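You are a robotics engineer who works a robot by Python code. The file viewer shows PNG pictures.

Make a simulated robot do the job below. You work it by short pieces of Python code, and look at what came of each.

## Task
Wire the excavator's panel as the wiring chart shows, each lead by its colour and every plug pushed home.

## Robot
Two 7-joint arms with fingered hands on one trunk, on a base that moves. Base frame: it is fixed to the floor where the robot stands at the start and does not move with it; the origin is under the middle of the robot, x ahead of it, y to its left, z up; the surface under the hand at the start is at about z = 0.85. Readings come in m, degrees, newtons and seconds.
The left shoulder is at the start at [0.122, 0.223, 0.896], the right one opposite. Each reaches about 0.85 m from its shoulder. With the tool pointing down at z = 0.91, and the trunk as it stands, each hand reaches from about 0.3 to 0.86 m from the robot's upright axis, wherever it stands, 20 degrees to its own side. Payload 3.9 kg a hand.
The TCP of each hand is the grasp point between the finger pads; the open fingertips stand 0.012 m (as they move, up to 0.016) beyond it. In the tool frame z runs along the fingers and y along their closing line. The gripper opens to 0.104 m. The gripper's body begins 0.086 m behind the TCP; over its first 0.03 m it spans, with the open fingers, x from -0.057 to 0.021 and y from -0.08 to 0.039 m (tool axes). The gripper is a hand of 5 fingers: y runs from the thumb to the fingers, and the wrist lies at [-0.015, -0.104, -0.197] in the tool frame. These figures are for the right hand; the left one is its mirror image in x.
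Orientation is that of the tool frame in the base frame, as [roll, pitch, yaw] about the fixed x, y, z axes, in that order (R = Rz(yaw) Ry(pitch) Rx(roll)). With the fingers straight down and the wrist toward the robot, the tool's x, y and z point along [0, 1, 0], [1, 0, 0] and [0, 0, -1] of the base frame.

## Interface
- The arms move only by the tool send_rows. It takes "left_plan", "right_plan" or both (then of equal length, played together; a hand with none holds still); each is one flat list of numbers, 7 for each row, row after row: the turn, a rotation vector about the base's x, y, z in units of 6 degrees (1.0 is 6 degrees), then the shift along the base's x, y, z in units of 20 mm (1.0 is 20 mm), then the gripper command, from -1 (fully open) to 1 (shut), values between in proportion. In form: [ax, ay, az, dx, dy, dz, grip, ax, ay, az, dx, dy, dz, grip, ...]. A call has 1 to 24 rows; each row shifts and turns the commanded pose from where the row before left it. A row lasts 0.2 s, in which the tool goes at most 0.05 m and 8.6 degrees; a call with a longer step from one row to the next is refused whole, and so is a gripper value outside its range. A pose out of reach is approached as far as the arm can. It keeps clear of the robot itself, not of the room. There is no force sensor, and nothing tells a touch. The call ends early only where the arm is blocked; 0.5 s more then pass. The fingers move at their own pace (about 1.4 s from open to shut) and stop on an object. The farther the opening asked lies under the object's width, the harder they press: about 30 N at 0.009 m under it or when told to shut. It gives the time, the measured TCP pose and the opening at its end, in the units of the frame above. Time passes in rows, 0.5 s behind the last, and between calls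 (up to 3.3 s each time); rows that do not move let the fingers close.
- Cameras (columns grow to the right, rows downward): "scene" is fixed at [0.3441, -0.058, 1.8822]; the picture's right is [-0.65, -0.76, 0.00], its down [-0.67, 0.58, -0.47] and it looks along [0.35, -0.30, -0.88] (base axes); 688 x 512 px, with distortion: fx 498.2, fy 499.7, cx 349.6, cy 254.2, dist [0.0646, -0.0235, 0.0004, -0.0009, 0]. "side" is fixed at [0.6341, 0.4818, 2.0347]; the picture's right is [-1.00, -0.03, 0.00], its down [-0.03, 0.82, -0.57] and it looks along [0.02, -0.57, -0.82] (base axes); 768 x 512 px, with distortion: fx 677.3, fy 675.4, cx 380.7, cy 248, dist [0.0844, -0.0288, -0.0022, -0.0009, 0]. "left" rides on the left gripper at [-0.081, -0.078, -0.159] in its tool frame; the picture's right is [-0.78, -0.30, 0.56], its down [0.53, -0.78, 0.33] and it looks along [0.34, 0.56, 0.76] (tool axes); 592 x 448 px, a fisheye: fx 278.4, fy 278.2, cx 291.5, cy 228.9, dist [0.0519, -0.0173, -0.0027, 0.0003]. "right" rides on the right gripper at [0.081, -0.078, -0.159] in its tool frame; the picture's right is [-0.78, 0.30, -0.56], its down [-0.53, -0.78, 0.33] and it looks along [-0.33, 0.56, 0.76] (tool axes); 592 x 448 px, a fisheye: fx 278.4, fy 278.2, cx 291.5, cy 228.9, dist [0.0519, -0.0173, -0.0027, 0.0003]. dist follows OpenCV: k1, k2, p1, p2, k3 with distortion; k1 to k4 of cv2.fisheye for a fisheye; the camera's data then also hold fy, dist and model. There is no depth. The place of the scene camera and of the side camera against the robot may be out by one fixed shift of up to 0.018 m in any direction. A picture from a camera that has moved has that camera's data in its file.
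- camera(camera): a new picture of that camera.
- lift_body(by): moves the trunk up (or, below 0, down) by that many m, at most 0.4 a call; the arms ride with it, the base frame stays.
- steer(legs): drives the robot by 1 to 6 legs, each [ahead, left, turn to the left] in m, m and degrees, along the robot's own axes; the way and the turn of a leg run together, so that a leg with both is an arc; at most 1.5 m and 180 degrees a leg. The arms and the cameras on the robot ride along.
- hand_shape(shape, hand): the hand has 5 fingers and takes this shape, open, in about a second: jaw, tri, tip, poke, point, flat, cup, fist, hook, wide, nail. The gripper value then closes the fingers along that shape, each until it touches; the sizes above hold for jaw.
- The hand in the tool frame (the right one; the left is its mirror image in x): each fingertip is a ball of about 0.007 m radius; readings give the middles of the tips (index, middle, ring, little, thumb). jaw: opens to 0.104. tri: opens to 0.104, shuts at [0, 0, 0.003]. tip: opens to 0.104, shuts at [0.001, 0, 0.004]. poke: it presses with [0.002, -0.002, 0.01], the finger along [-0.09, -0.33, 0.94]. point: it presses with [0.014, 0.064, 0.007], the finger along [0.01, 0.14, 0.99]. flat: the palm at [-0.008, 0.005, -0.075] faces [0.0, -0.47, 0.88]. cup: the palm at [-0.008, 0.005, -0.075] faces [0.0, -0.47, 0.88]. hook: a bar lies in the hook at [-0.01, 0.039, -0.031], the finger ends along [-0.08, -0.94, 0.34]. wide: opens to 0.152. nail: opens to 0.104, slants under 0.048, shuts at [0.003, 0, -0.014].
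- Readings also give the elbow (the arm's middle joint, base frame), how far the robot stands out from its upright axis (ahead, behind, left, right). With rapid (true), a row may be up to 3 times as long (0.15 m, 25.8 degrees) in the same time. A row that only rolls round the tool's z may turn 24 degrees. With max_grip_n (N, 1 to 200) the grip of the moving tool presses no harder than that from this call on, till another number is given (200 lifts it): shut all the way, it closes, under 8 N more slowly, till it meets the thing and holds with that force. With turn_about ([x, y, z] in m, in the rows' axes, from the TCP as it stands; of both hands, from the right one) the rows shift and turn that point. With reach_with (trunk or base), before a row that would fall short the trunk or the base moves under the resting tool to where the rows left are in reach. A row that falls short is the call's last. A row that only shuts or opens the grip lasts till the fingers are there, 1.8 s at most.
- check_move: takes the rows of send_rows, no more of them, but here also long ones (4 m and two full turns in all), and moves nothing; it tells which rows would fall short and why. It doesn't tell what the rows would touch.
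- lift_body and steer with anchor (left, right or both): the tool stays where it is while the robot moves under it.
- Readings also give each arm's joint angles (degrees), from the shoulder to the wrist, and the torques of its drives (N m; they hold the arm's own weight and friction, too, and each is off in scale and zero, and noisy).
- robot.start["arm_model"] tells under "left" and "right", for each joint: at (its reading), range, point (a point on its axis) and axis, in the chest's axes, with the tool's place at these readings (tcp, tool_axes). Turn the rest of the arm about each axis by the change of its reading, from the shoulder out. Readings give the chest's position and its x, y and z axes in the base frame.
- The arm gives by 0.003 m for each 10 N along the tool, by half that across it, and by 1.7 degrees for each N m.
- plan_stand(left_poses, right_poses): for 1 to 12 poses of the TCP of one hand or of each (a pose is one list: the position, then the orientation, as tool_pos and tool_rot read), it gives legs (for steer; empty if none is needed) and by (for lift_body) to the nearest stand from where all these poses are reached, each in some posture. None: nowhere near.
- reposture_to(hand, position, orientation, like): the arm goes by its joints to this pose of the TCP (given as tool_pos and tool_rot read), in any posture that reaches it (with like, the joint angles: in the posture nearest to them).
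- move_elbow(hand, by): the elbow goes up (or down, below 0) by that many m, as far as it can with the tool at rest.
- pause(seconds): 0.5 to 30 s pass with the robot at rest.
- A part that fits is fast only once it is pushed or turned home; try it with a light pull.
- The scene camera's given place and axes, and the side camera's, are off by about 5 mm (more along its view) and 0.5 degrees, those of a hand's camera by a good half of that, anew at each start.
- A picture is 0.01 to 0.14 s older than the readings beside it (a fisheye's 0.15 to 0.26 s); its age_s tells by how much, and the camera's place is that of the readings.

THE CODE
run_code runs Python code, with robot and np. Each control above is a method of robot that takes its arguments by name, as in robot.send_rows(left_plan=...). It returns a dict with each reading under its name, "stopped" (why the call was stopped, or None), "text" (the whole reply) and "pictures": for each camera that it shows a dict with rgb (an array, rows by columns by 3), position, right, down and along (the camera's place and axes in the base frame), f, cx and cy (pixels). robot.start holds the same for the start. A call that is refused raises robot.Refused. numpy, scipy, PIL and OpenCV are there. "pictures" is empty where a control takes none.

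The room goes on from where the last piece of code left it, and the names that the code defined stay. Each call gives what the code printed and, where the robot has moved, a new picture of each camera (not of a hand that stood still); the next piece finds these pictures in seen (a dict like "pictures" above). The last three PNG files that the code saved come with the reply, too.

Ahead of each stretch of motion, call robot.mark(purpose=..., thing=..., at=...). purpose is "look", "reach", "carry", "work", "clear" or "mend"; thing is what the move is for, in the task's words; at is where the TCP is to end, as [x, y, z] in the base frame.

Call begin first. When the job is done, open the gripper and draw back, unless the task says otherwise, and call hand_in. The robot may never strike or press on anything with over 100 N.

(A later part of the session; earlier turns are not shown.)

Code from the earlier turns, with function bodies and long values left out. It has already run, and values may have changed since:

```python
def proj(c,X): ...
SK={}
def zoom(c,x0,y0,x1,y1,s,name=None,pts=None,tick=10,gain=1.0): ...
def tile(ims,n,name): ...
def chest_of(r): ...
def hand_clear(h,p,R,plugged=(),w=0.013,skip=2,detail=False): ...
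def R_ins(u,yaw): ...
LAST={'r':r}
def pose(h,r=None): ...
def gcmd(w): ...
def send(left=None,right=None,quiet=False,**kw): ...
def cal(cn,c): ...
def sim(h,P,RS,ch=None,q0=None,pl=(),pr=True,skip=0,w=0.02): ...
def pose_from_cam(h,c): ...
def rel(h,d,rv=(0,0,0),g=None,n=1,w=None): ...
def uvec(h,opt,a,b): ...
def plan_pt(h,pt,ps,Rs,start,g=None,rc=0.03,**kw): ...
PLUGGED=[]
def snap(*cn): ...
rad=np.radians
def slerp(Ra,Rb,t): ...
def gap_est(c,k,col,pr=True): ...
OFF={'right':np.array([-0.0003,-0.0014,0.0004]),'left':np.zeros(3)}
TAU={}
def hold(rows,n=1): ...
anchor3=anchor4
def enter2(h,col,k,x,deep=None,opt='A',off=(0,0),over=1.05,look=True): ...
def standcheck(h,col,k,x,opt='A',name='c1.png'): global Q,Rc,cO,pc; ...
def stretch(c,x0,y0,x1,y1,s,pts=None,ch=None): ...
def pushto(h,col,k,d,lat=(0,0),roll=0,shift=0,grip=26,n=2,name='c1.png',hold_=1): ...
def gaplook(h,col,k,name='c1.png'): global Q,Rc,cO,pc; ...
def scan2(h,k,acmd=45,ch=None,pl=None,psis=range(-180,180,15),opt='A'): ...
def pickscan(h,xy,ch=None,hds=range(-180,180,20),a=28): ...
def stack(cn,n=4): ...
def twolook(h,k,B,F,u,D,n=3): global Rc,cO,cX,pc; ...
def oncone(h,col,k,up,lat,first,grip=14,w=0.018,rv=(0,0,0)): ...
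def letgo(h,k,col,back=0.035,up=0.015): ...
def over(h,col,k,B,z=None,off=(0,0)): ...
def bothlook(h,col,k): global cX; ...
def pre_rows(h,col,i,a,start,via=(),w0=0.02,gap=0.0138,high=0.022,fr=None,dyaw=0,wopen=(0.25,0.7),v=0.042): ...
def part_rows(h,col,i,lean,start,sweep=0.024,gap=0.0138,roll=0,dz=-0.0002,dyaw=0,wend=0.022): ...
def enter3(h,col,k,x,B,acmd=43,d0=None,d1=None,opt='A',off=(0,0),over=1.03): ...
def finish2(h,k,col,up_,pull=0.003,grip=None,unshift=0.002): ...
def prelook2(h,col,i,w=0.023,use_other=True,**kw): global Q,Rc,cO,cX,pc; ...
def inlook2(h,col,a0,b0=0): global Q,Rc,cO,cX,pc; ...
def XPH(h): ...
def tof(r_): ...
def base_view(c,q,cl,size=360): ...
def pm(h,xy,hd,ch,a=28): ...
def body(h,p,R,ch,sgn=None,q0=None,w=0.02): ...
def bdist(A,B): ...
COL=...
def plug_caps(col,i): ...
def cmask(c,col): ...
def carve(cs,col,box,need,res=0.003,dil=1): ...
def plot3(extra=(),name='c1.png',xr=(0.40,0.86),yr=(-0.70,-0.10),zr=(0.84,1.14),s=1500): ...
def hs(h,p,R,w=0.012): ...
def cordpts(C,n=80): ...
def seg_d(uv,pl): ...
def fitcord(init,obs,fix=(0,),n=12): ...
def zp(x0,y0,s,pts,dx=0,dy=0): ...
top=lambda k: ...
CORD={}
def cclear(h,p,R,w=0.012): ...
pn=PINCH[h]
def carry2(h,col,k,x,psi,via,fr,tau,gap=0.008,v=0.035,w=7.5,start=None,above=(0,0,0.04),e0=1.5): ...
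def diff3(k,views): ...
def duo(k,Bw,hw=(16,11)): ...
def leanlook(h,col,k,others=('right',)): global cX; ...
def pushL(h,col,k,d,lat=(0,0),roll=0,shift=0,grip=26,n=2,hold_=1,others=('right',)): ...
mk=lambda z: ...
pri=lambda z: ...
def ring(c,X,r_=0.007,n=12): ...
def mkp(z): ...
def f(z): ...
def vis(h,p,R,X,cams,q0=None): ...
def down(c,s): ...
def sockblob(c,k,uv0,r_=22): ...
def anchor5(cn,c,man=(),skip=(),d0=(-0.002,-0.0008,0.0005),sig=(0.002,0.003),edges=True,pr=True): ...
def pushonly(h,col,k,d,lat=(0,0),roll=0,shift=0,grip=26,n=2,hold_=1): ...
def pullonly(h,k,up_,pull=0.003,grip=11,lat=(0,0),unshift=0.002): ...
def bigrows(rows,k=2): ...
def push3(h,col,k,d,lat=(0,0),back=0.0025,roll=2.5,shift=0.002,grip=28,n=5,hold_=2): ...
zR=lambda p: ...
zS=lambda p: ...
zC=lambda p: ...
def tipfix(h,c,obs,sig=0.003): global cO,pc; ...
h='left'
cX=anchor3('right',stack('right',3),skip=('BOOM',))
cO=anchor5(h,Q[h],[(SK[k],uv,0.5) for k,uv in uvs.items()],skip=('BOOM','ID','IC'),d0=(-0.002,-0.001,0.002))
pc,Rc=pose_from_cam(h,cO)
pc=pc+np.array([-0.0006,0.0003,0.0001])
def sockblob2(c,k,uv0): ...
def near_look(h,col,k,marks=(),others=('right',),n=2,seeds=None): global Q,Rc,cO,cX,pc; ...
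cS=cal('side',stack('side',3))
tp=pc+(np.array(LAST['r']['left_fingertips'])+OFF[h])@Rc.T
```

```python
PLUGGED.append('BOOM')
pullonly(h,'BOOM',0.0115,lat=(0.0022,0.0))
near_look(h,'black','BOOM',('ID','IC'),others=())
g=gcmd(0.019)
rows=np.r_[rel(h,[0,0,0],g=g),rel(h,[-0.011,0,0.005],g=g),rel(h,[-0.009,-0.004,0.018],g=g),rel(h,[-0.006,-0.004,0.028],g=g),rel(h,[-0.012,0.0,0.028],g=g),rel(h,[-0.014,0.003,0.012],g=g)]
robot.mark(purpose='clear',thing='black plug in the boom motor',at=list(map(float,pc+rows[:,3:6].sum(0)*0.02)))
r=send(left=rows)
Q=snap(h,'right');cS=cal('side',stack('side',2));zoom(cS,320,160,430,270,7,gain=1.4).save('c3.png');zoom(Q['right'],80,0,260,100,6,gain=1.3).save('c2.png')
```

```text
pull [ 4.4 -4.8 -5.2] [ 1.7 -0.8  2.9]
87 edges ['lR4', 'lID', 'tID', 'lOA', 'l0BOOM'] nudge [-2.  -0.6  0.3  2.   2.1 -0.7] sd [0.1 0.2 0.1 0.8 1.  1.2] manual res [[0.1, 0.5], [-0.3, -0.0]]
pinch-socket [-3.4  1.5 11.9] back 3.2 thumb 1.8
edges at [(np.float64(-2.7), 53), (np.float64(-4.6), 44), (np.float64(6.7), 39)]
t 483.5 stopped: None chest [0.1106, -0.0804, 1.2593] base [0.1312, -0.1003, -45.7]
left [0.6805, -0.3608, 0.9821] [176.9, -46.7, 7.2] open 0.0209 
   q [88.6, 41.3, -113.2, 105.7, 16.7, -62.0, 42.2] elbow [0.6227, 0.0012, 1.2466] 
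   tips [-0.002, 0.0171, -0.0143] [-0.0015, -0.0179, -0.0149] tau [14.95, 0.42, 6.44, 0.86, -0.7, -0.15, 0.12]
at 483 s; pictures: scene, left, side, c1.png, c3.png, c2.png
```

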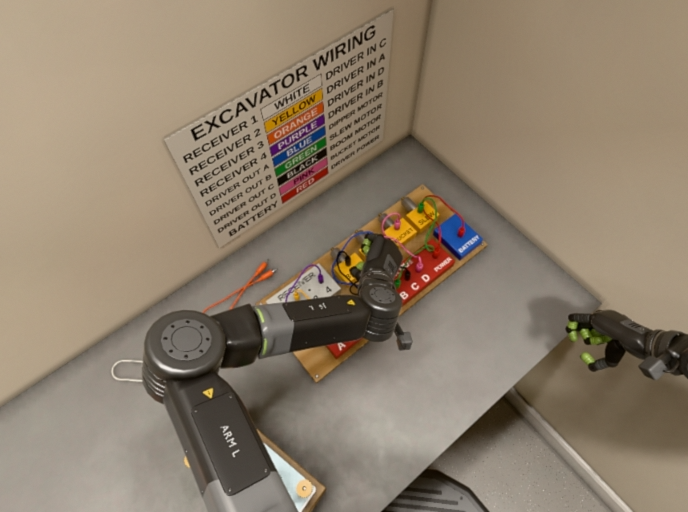

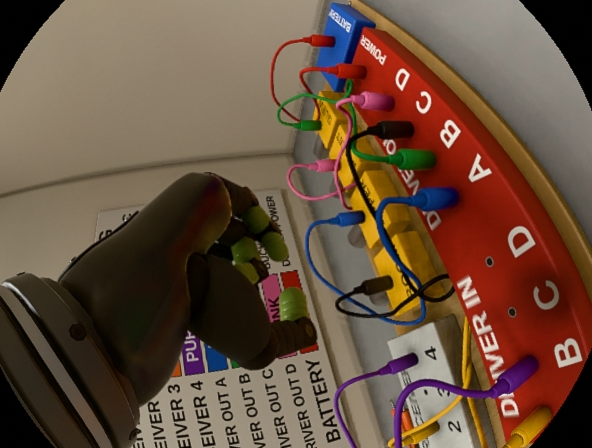

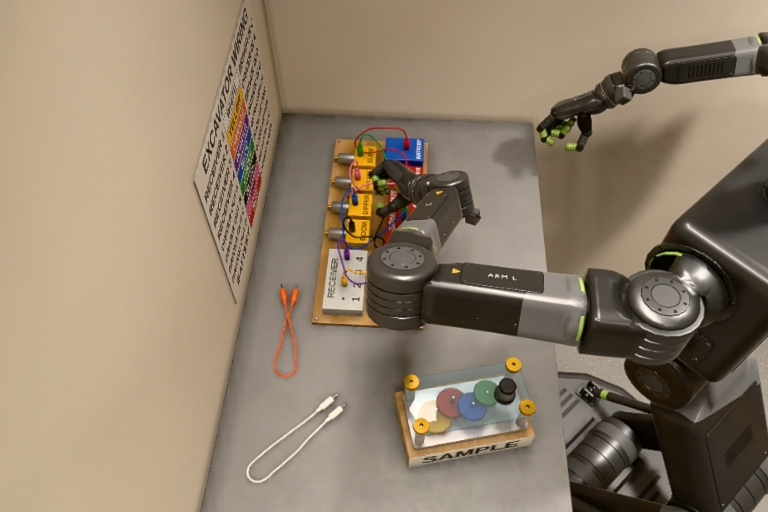

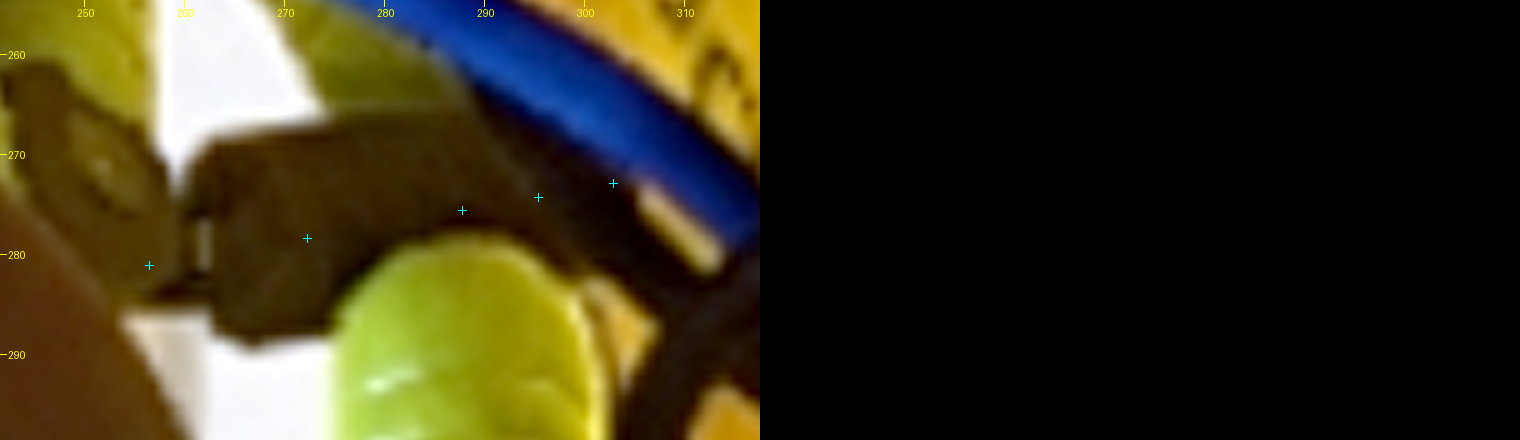

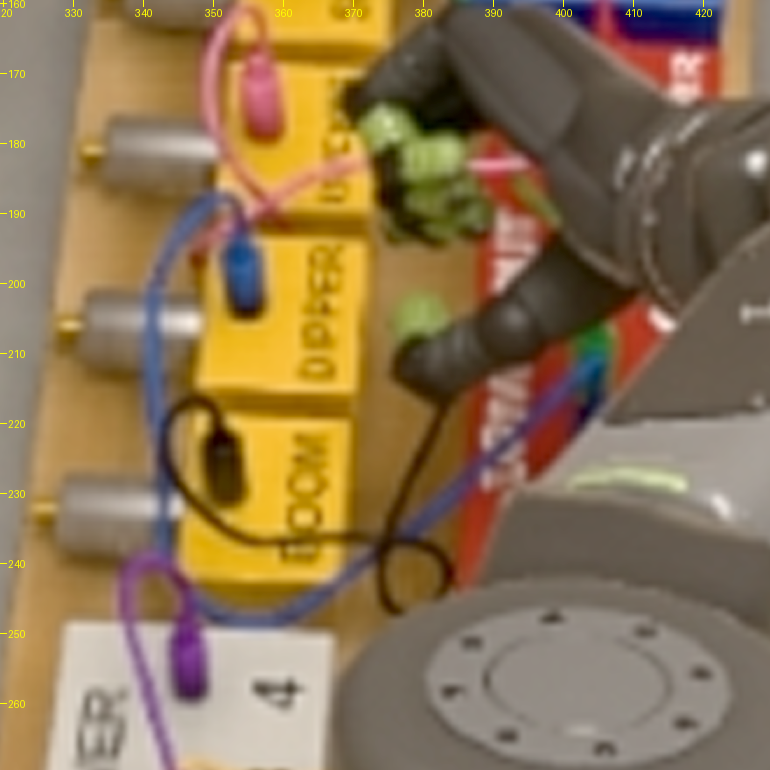

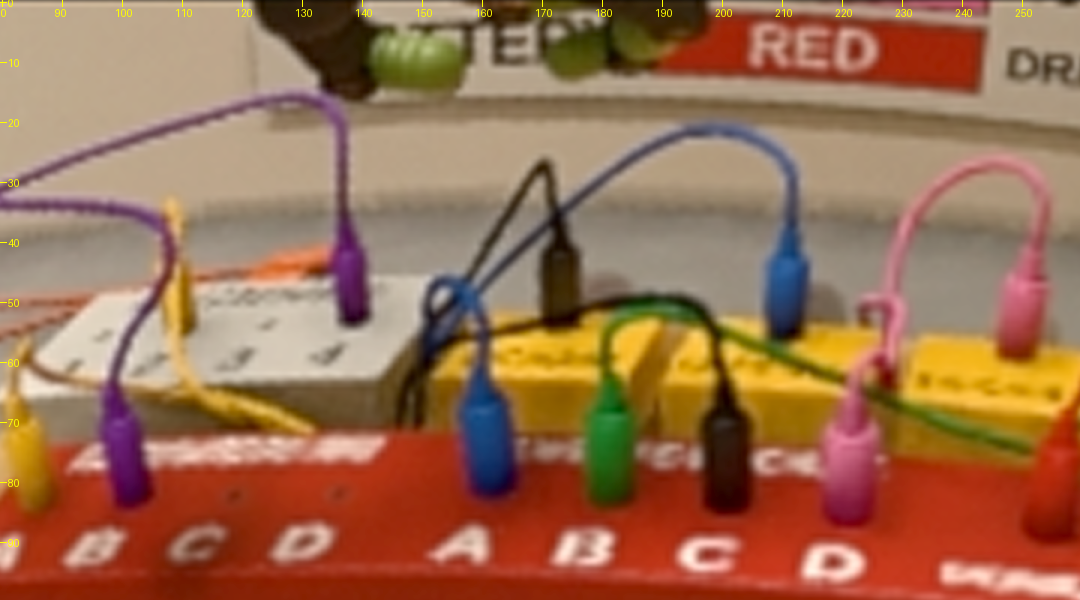

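```python
Q={h:stack(h,3)};c0=cal(h,Q[h]);cO=anchor5(h,Q[h],[(SK['ID'],sockblob2(c0,'ID',(489,262)),0.6),(SK['IC'],sockblob2(c0,'IC',(512,312)),0.6)],skip=('ID','IC'));pc,Rc=pose_from_cam(h,cO)
for k in('OA','OB','OC','OD','BOOM','DIP','IB','R4'): print(k,end=' ');gap_est(cO,k,COL[k])
tile([base_view(cO,k,COL[k],380) for k in('OA','OB','OC','OD','BOOM','DIP','IB','R4')],4,'c1.png')
CORD['blue']=cordpts(np.array([top('OA'),(0.62,-0.368,0.943),(0.645,-0.352,0.93),(0.68,-0.33,0.895),(0.715,-0.315,0.875),(0.74,-0.33,0.89),(0.745,-0.37,0.925),(0.74,-0.415,0.95),(0.725,-0.431,0.94),top('DIP')]))
CORD['black']=cordpts(np.array([top('OC'),(0.62,-0.425,0.942),(0.65,-0.375,0.92),(0.675,-0.335,0.895),(0.66,-0.315,0.872),(0.665,-0.335,0.885),(0.71,-0.33,0.897),(0.74,-0.345,0.925),(0.735,-0.357,0.945),top('BOOM')]))
for psi in(-105,-112,-120,-128,-136):
    R=R_ins(uvec(h,'A',rad(43),0),psi);p=SK['OA']+[0,0,0.017]-R@pn;b=body(h,p,R,chest_of(LAST['r']));print(psi,'m %.0f'%b[1],hand_clear(h,p,R,[k for k in PLUGGED if k!='OA'],0.02,2,True),cclear(h,p,R))
```

```text
223 edges ['lR2', 'sR3', 'lR4', 'tIC', 'lID', 'tID', 'lOA', 'lOB', 'lOC', 'lOD', 'l0PW', 'l1PW', 'l0BAT', 'l1BAT', 'l1SLEW'] nudge [-1.5 -0.9 -0.1 -0.7 -2.  -1.7] sd [0.2 0.2 0.2 0.6 1.  0.6] manual res [[-0.0, 0.3], [-0.1, 0.1]]
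OA edges at [(np.float64(3.2), 36), (np.float64(0.8), 25), (np.float64(4.7), 15)]
OB edges at [(np.float64(1.1), 33), (np.float64(-0.2), 16), (np.float64(4.4), 10)]
OC edges at [(np.float64(0.7), 50), (np.float64(-1.3), 12), (np.float64(3.2), 8)]
OD edges at [(np.float64(0.2), 36), (np.float64(9.4), 14), (np.float64(7.6), 14)]
BOOM edges at [(np.float64(0.8), 83), (np.float64(-1.2), 37), (np.float64(-5.5), 9)]
DIP edges at [(np.float64(1.4), 87), (np.float64(-5.5), 43), (np.float64(5.4), 23)]
IB edges at [(np.float64(0.8), 45), (np.float64(12.7), 12), (np.float64(9.4), 9)]
R4 edges at [(np.float64(0.9), 102), (np.float64(3.4), 13), (np.float64(10.7), 11)]
-105 m 42 {'blocks': (13.2, 6), 'plugs': (-0.2, 2)} {'green': 5, 'blue': -6, 'pink': 55, 'purple': 39, 'black': 17, 'yellow': 55}
-112 m 42 {'blocks': (13.2, 6), 'plugs': (3.7, 2)} {'green': 8, 'blue': -6, 'pink': 61, 'purple': 30, 'black': 20, 'yellow': 53}
-120 m 44 {'blocks': (13.2, 6), 'plugs': (8.1, 2)} {'green': 12, 'blue': -6, 'pink': 66, 'purple': 20, 'black': 24, 'yellow': 51}
-128 m 45 {'blocks': (13.2, 6), 'plugs': (12.4, 2)} {'green': 15, 'blue': -6, 'pink': 69, 'purple': 10, 'black': 23, 'yellow': 44}
-136 m 44 {'blocks': (13.2, 6), 'plugs': (16.7, 2)} {'green': 18, 'blue': -6, 'pink': 72, 'purple': 1, 'black': 19, 'yellow': 39}
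at 483 s; pictures: c1.png
```

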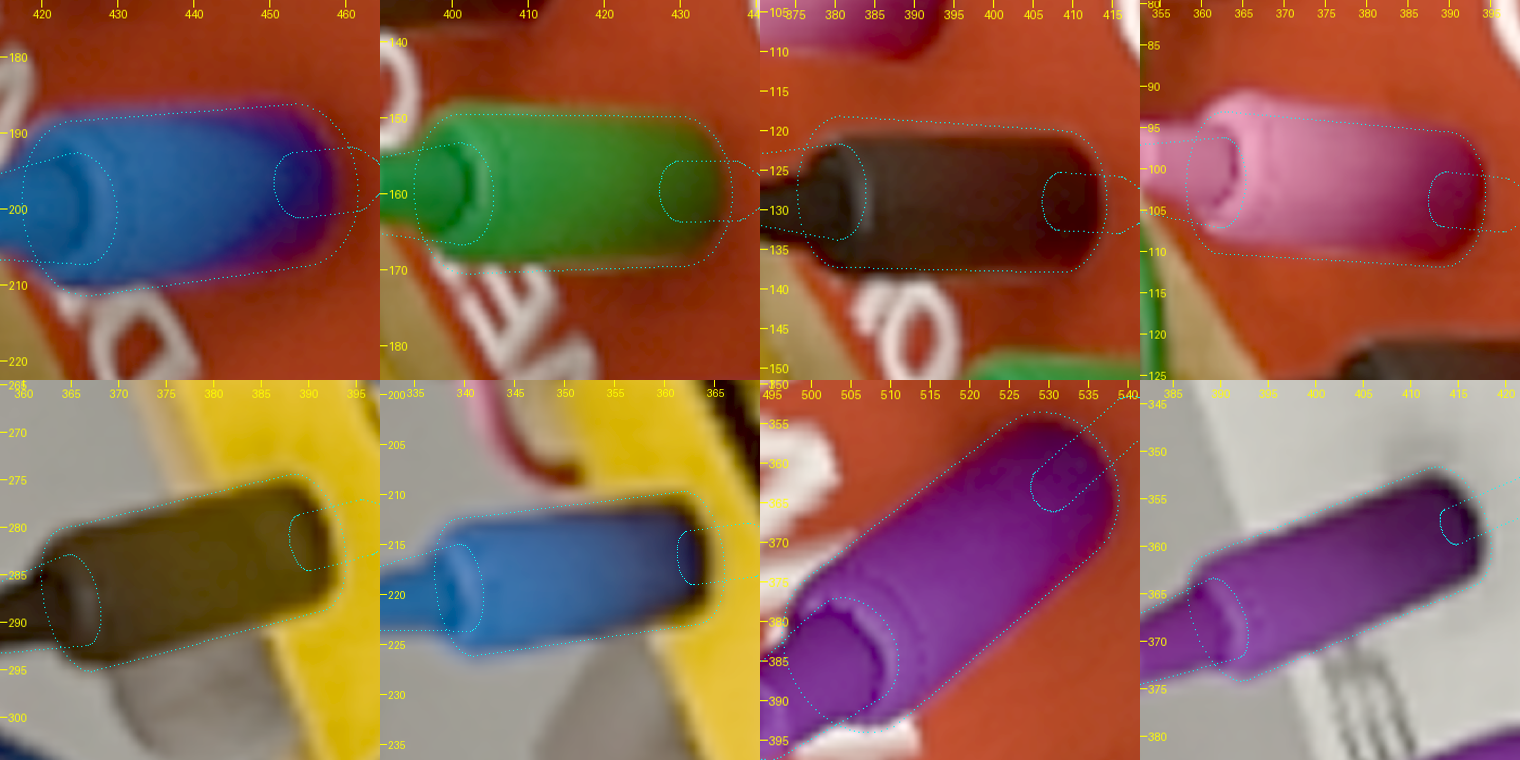

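```python
Ro=R_ins(uvec(h,'A',rad(42),0),-122);Y=Ro[:,1]*[1,1,0];Y/=np.linalg.norm(Y);bk=np.array([Y[1],-Y[0],0]);T=SK['OA']+[0,0,0.020];X=pc+Rc@pn
rows,P,RS=plan_pt(h,pn,[(0.615,-0.352,0.992),T+bk*0.034+[0,0,0.045],T+bk*0.026+[0,0,0.008],T+bk*0.012],[slerp(Rc,Ro,f) for f in(0.55,1,1,1)],(pc,Rc),g=gcmd(0.021),v=0.03,e0=1,e1=2,rc=0.02)
sim(h,P,RS,pl=PLUGGED,w=0.021);print([cclear(h,p,R,0.021) for p,R in zip(P[::2],RS[::2])])
robot.mark(purpose='reach',thing='blue plug in driver out A',at=list(map(float,P[-1])))
r=send(left=hold(rows),max_grip_n=20)
Q={h:stack(h,2)};cO=anchor3(h,Q[h]);pc,Rc=pose_from_cam(h,cO);print(len(cO['obs']),np.round(cO['nudge']*1000,1));cX=anchor3('right',stack('right',2))
tp=pc+(np.array(LAST['r']['left_fingertips'])+OFF[h])@Rc.T;m=np.round(proj(cX,T)[0]).astype(int);print(np.round((tp[[0,4]]-SK['OA'])*1000,1))
tile([base_view(cO,'OA','blue',480),zoom(cX,m[0]-28,m[1]-24,m[0]+28,m[1]+24,9,pts=ring(cX,tp[0])+ring(cX,tp[4],0.008),gain=1.4)],2,'c1.png')
```

```text
left 9 rows; joint margin [34 33 31 30 29 29 29 30 30] 
 arm [178 175 169 161 149 136 119 111 110] 
 hand [73 65 61 54 43 35 22 10  6] 
 q end [  79.   46. -117.  103.   -7.  -27.   35.]
[{'green': 61, 'blue': 51, 'pink': 74, 'purple': 48, 'black': 58, 'yellow': 96}, {'green': 53, 'blue': 40, 'pink': 83, 'purple': 38, 'black': 56, 'yellow': 97}, {'green': 46, 'blue': 29, 'pink': 88, 'purple': 32, 'black': 55, 'yellow': 86}, {'green': 37, 'blue': 24, 'pink': 86, 'purple': 33, 'black': 52, 'yellow': 64}, {'green': 25, 'blue': 5, 'pink': 73, 'purple': 28, 'black': 37, 'yellow': 50}]
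t 485.7 stopped: None chest [0.1123, -0.0812, 1.2582] base [0.1312, -0.1003, -45.7]
left [0.6189, -0.3703, 0.8977] [-179.7, -47.9, -31.9] open 0.0215 
   q [78.4, 46.8, -115.9, 103.2, -6.4, -27.3, 34.0] elbow [0.6212, 0.0391, 1.2016] 
   tips [-0.003, 0.0183, -0.0148] [-0.0015, -0.0184, -0.0159] tau [13.4, 2.22, 6.39, 1.83, -0.41, -0.1, 0.21]
14 [-2.1 -0.5  0.5  2.2 -0.5 -0.1]
(with 243 edges) [[-19.5  -8.9  19.5]
 [ -0.   22.2  21.5]]
at 486 s; pictures: scene, left, side, c1.png
```

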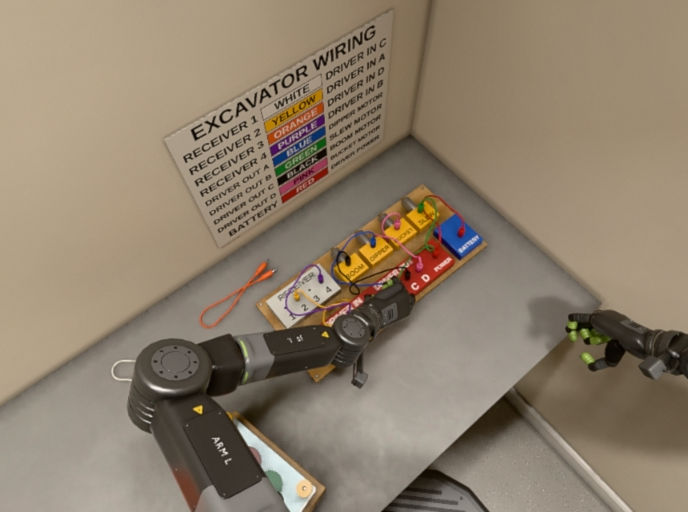

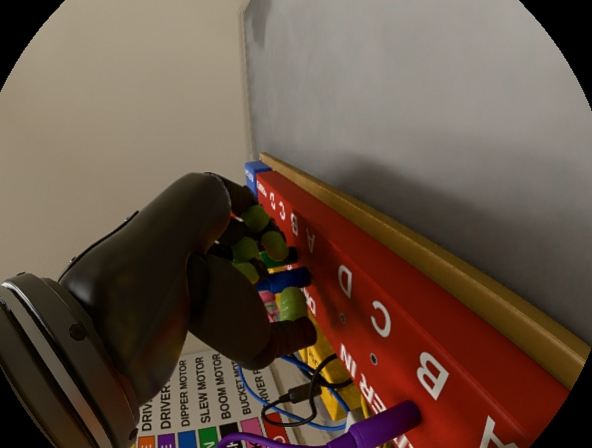

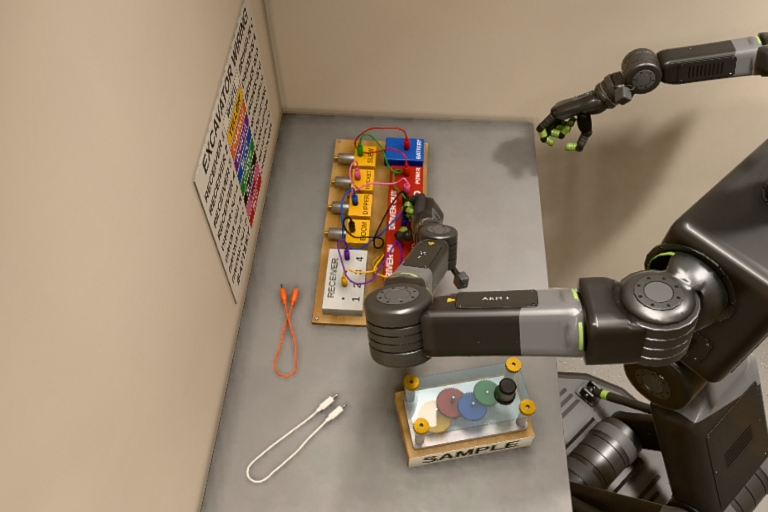

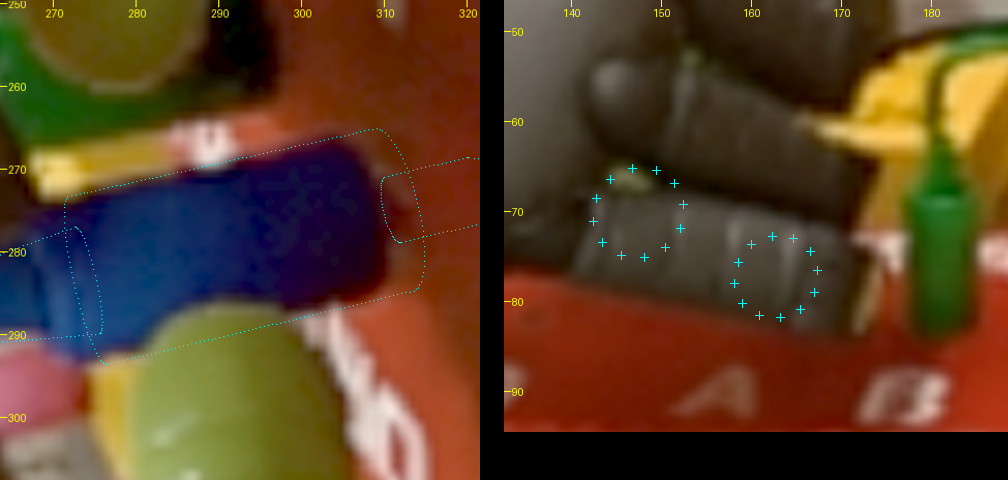

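```python
import inspect
from PIL import Image
Ql=stack('left',2);Qr=stack('right',2)
Image.fromarray(np.clip(Ql['rgb'],0,255).astype(np.uint8)).resize((1184,896),Image.LANCZOS).save('a1.png')
Image.fromarray(np.clip(Qr['rgb'],0,255).astype(np.uint8)).resize((1776,1344),Image.LANCZOS).save('a2.png')
print(SK['OA'],pose('left'))
e=pc+Rc@np.array([-0.0028,-0.0024,-0.0136])-SK['OA'];print(e, e@bk)
```

```text
[ 0.6153 -0.3703  0.8861] (array([ 0.6189, -0.3703,  0.8977]), array([[ 0.5692, -0.5251,  0.6327],
       [-0.3543, -0.851 , -0.3876],
       [ 0.742 , -0.0035, -0.6704]]))
[-0.0084  0.0077  0.0191] 0.01122181825705298
at 486 s; pictures: a1.png, a2.png
```

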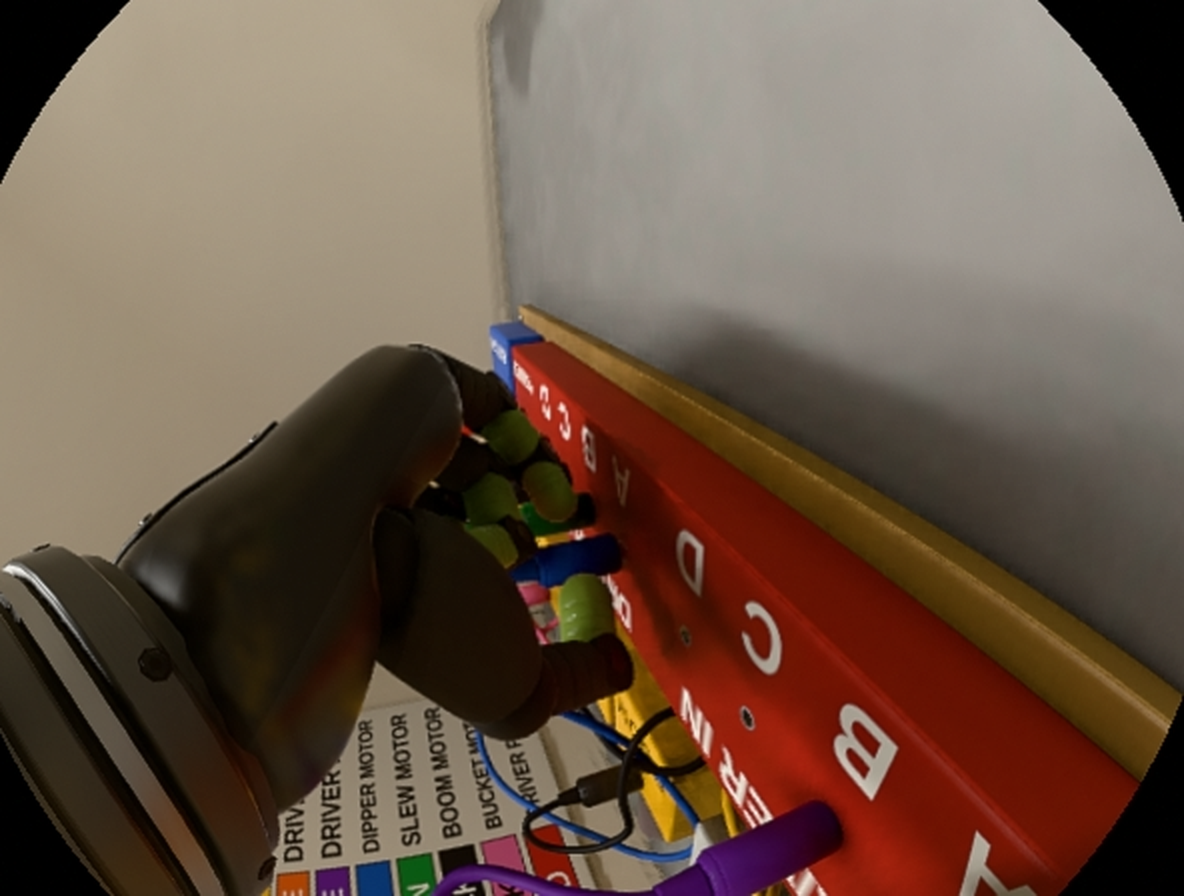

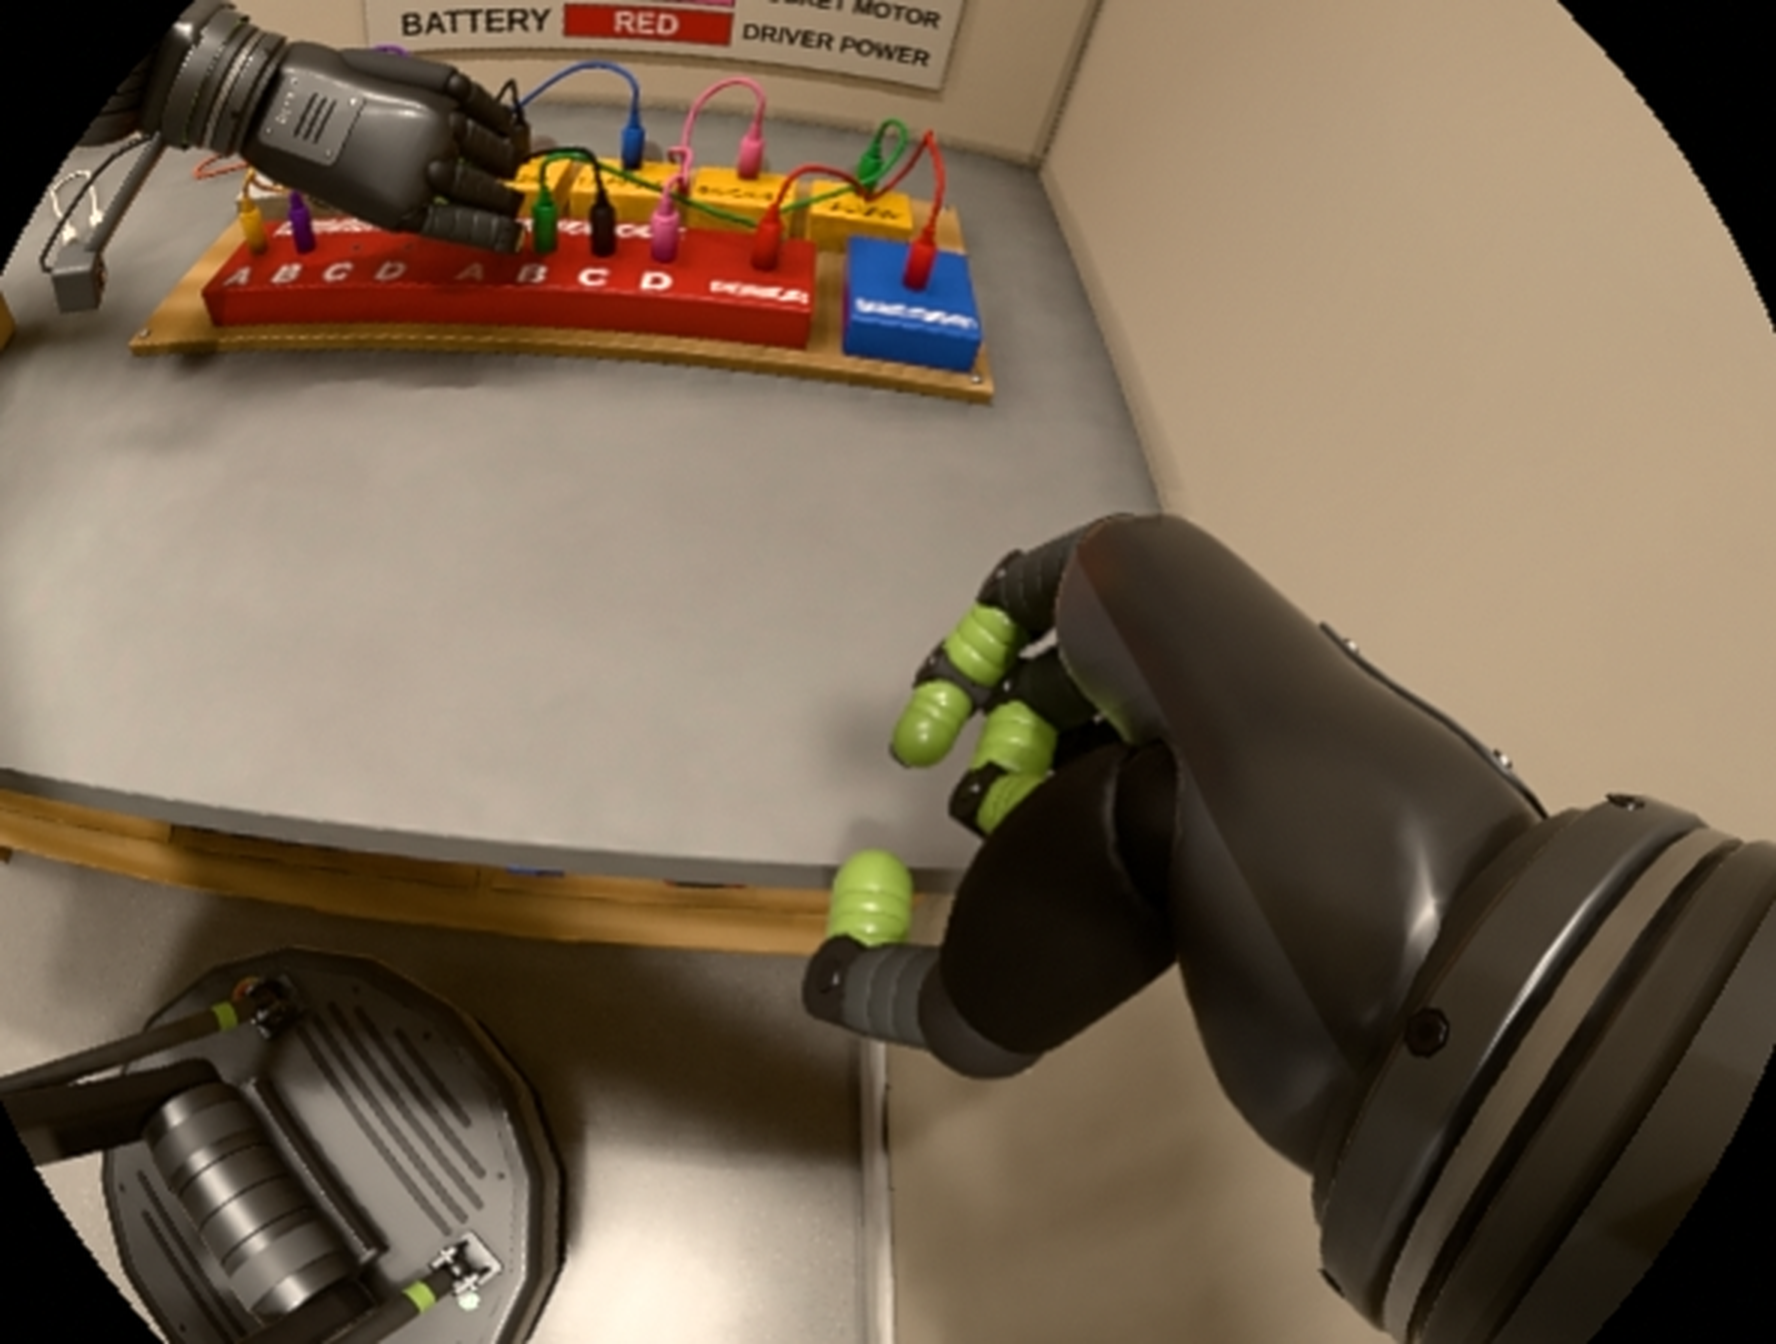

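```python
h='left'
p_,R_=pose(h)
d=np.array([0.0092,-0.0068,0.0])
robot.mark(purpose='mend',thing='blue plug in DRIVER OUT A: take hold to press it home',at=list(map(float,p_+d)))
r=send(left=hold(rel(h,d,n=3,w=[.4,.4,.2]),1),quiet=True)
print(r['stopped'],r['left_opening'],r['left_fingertips'][0],r['left_fingertips'][4])
g,e=near_look(h,'blue','OA',others=('right',))
```

```text
None 0.0215 [-0.003, 0.0183, -0.0148] [-0.0015, -0.0184, -0.0159]
95 edges ['lIB', 'sIC', 'lIC', 'tIC', 'lID', 'tID', 'lOA', 'tOA', 'lOC', 'lOD', 'l0PW', 'l1PW', 'l0BAT', 'l1BAT'] nudge [-1.2 -0.8 -0.1  0.  -1.   1.1] sd [0.2 0.1 0.2 0.6 1.2 0.8] manual res []
pinch-socket [ 0.6 -0.7 19. ] back -0.9 thumb -0.3
edges at [(np.float64(4.5), 46), (np.float64(1.4), 21), (np.float64(11.5), 13)]
(with 257 edges)
at 487 s; pictures: scene, left, side, c1.png
```

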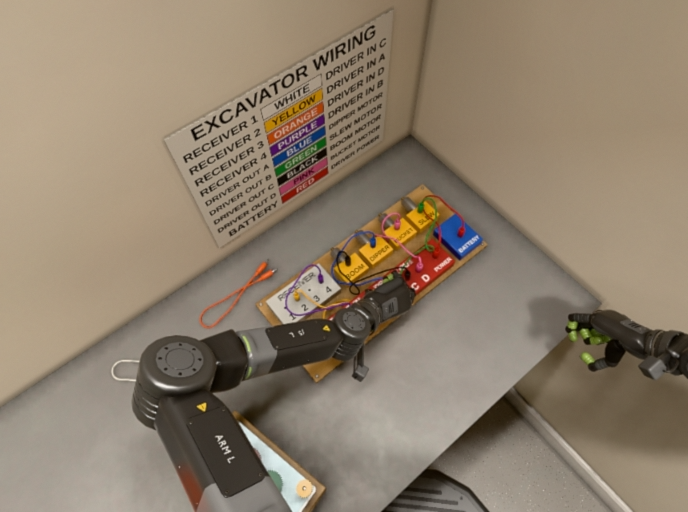

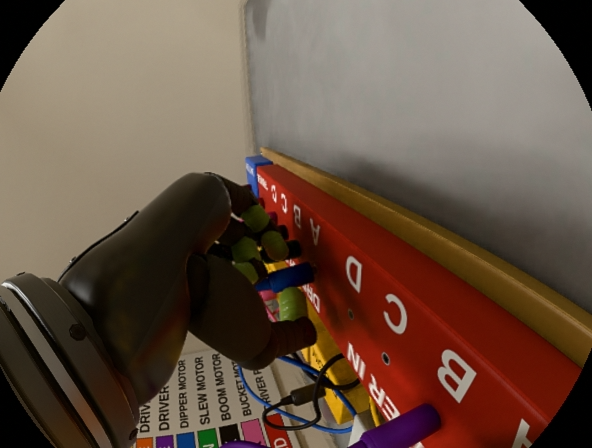

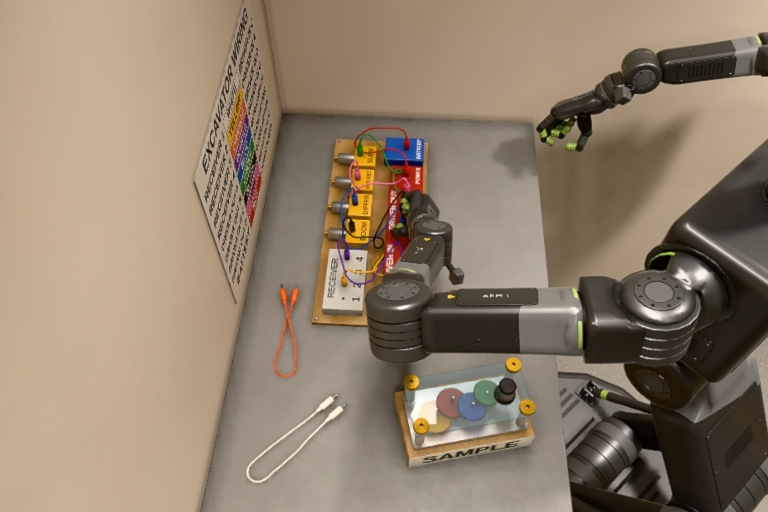

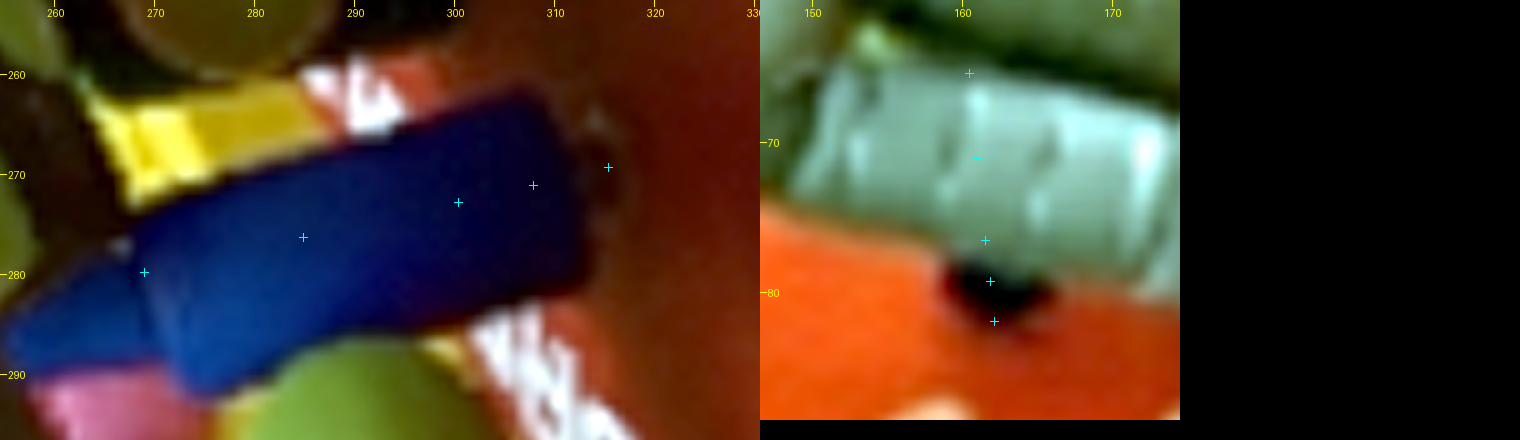

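```python
p_,R_=pose(h);Y=R_[:,1]*[1,1,0];Y/=np.linalg.norm(Y)
r=send(left=np.r_[rel(h,bk*0.001-Y*0.0005,g=1),rel(h,[0,0,0],g=1,n=2)],max_grip_n=24,quiet=True)
print(r['stopped'],r['left_opening'],r['left_fingertips'][0],r['left_fingertips'][4])
g,e=near_look(h,'blue','OA',others=())
```

```text
None 0.0105 [-0.0037, 0.0098, -0.0147] [-0.0032, -0.0133, -0.0164]
99 edges ['lIB', 'sIC', 'lIC', 'tIC', 'lID', 'tID', 'lOA', 'tOA', 'lOB', 'lOC', 'lOD', 'l0PW', 'l1PW', 'l0BAT', 'l1BAT'] nudge [-0.2 -0.3 -0.  -1.5 -1.2  0.5] sd [0.2 0.1 0.2 0.7 1.2 0.8] manual res []
pinch-socket [ 0.2 -0.1 19. ] back -0.2 thumb 0.0
edges at [(np.float64(4.3), 52), (np.float64(13.2), 33), (np.float64(3.0), 19)]
at 488 s; pictures: scene, left, side, c1.png
```

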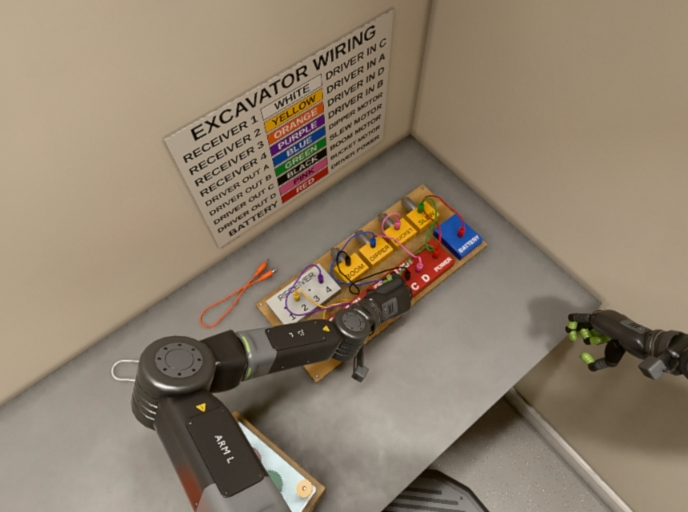

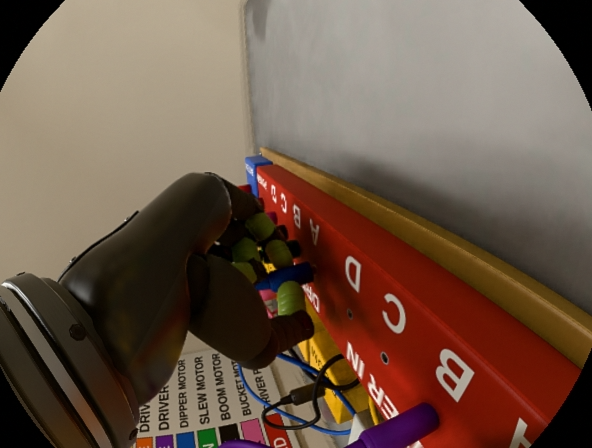

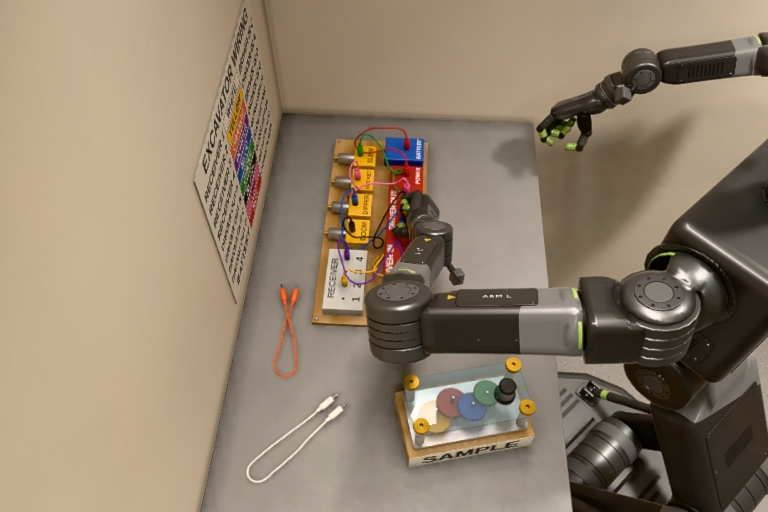

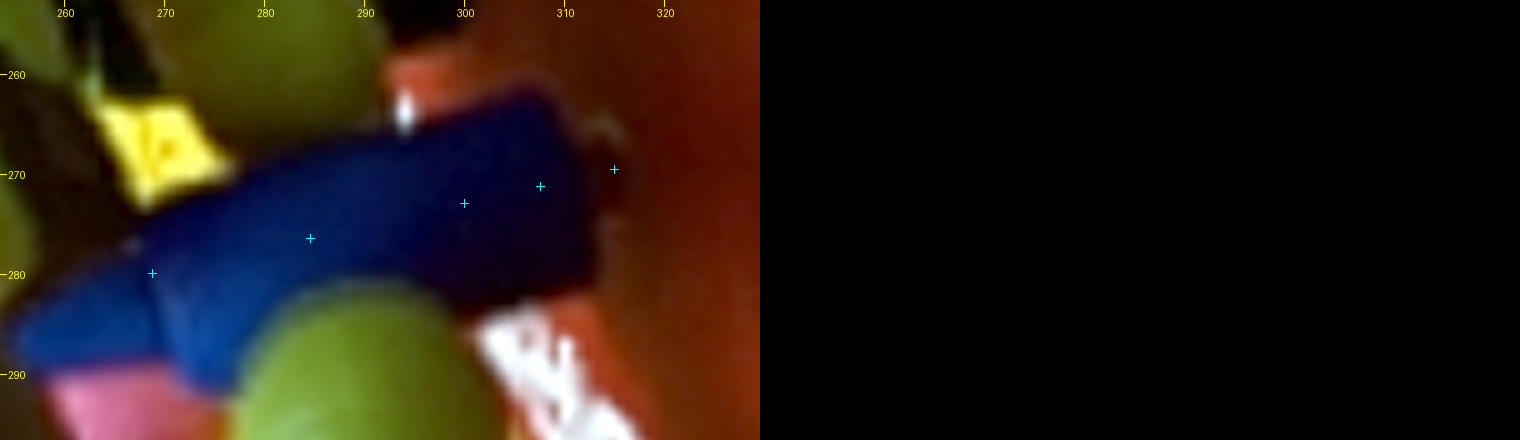

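```python
TAU[h]=np.array(LAST['r'][h+'_joint torques'])
push3(h,'blue','OA',0.013,back=0.003,roll=2,shift=0.0025,grip=29,n=5,hold_=2)
g,e=near_look(h,'blue','OA',others=())
```

```text
force [ 0.2 -3.5 12.9] opening 0.0064 tips [-0.0027, 0.0091, -0.0136] [0.0, -0.0124, -0.0163] None moved [-0.6  3.  -5.5]
91 edges ['lIB', 'sIC', 'lIC', 'tIC', 'lID', 'tID', 'lOA', 'tOA', 'lOB', 'lOC', 'lOD', 'l0PW', 'l1PW', 'l0BAT', 'l1BAT'] nudge [-0.7 -0.3 -0.3  0.5  1.3 -1.4] sd [0.2 0.1 0.2 0.6 1.3 0.9] manual res []
pinch-socket [-1.4  2.7 14.6] back 2.6 thumb 1.5
edges at [(np.float64(1.0), 51), (np.float64(10.5), 32), (np.float64(-0.2), 25)]
at 490 s; pictures: scene, left, side, c1.png
```

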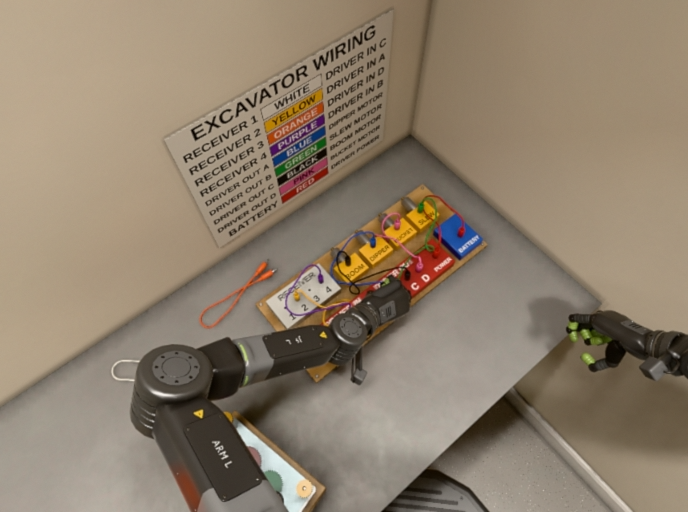

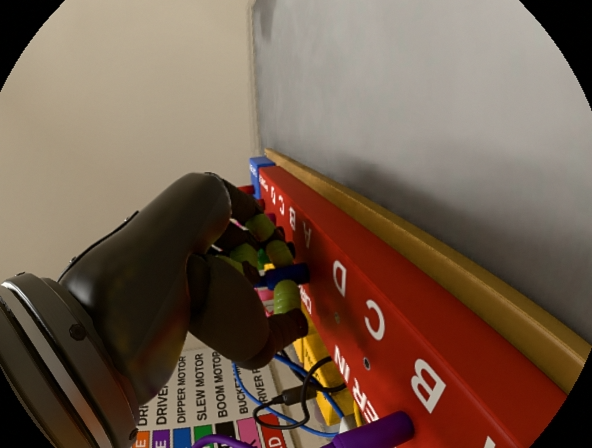

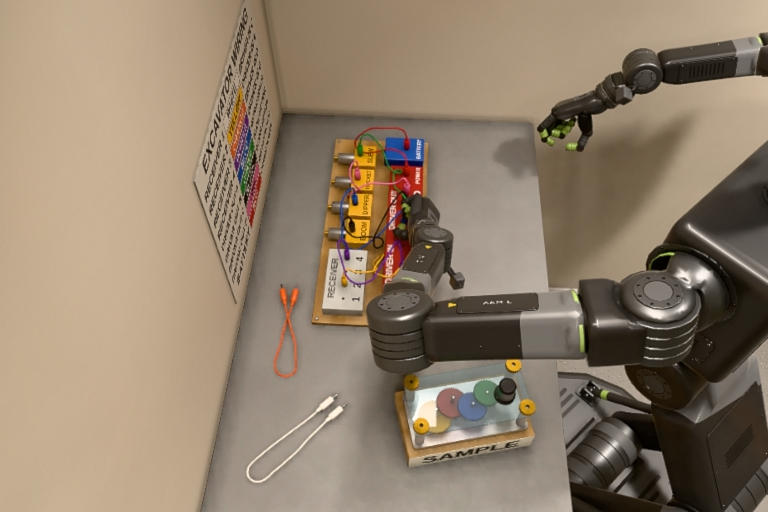

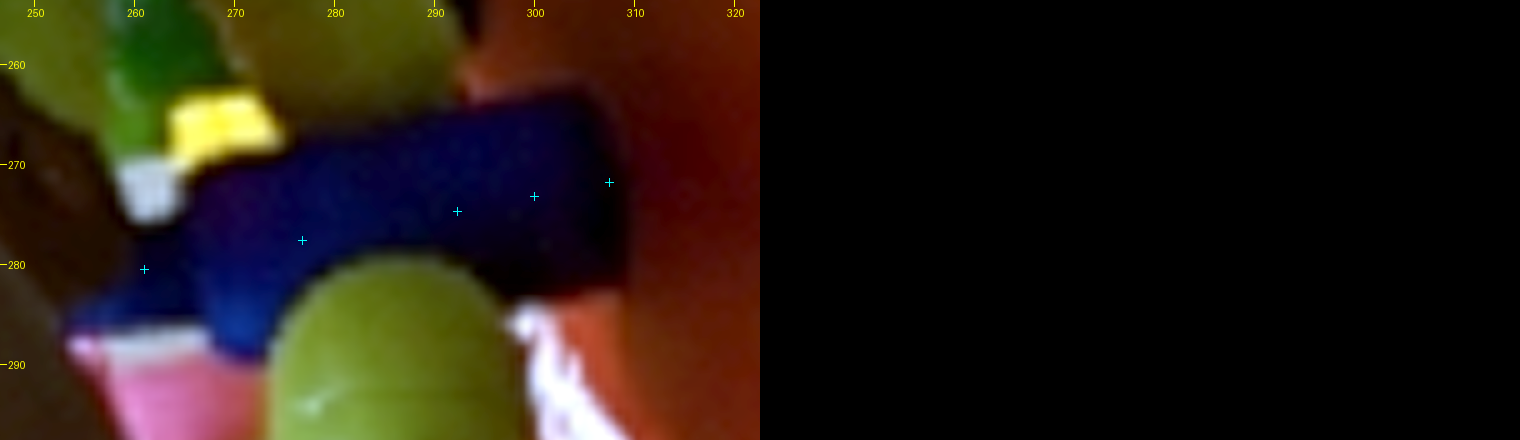

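```python
pullonly(h,'OA',0.0085,lat=tuple(-bk[:2]*0.002))
g,e=near_look(h,'blue','OA',others=())
```

```text
pull [-3.2  0.4 -2.2] [-3.3 -1.   1.1]
91 edges ['lIC', 'lID', 'tID', 'lOC', 'lOD', 'l0PW', 'l0BAT', 'l1BAT'] nudge [-1.1 -1.5  0.3 -1.3  0.3 -2.2] sd [0.3 0.3 0.3 0.9 1.5 1.1] manual res []
pinch-socket [-1.6  1.2 16.2] back 2.0 thumb 0.1
edges at [(np.float64(10.7), 26), (np.float64(1.7), 24), (np.float64(-0.4), 17)]
at 491 s; pictures: scene, side, c1.png
```

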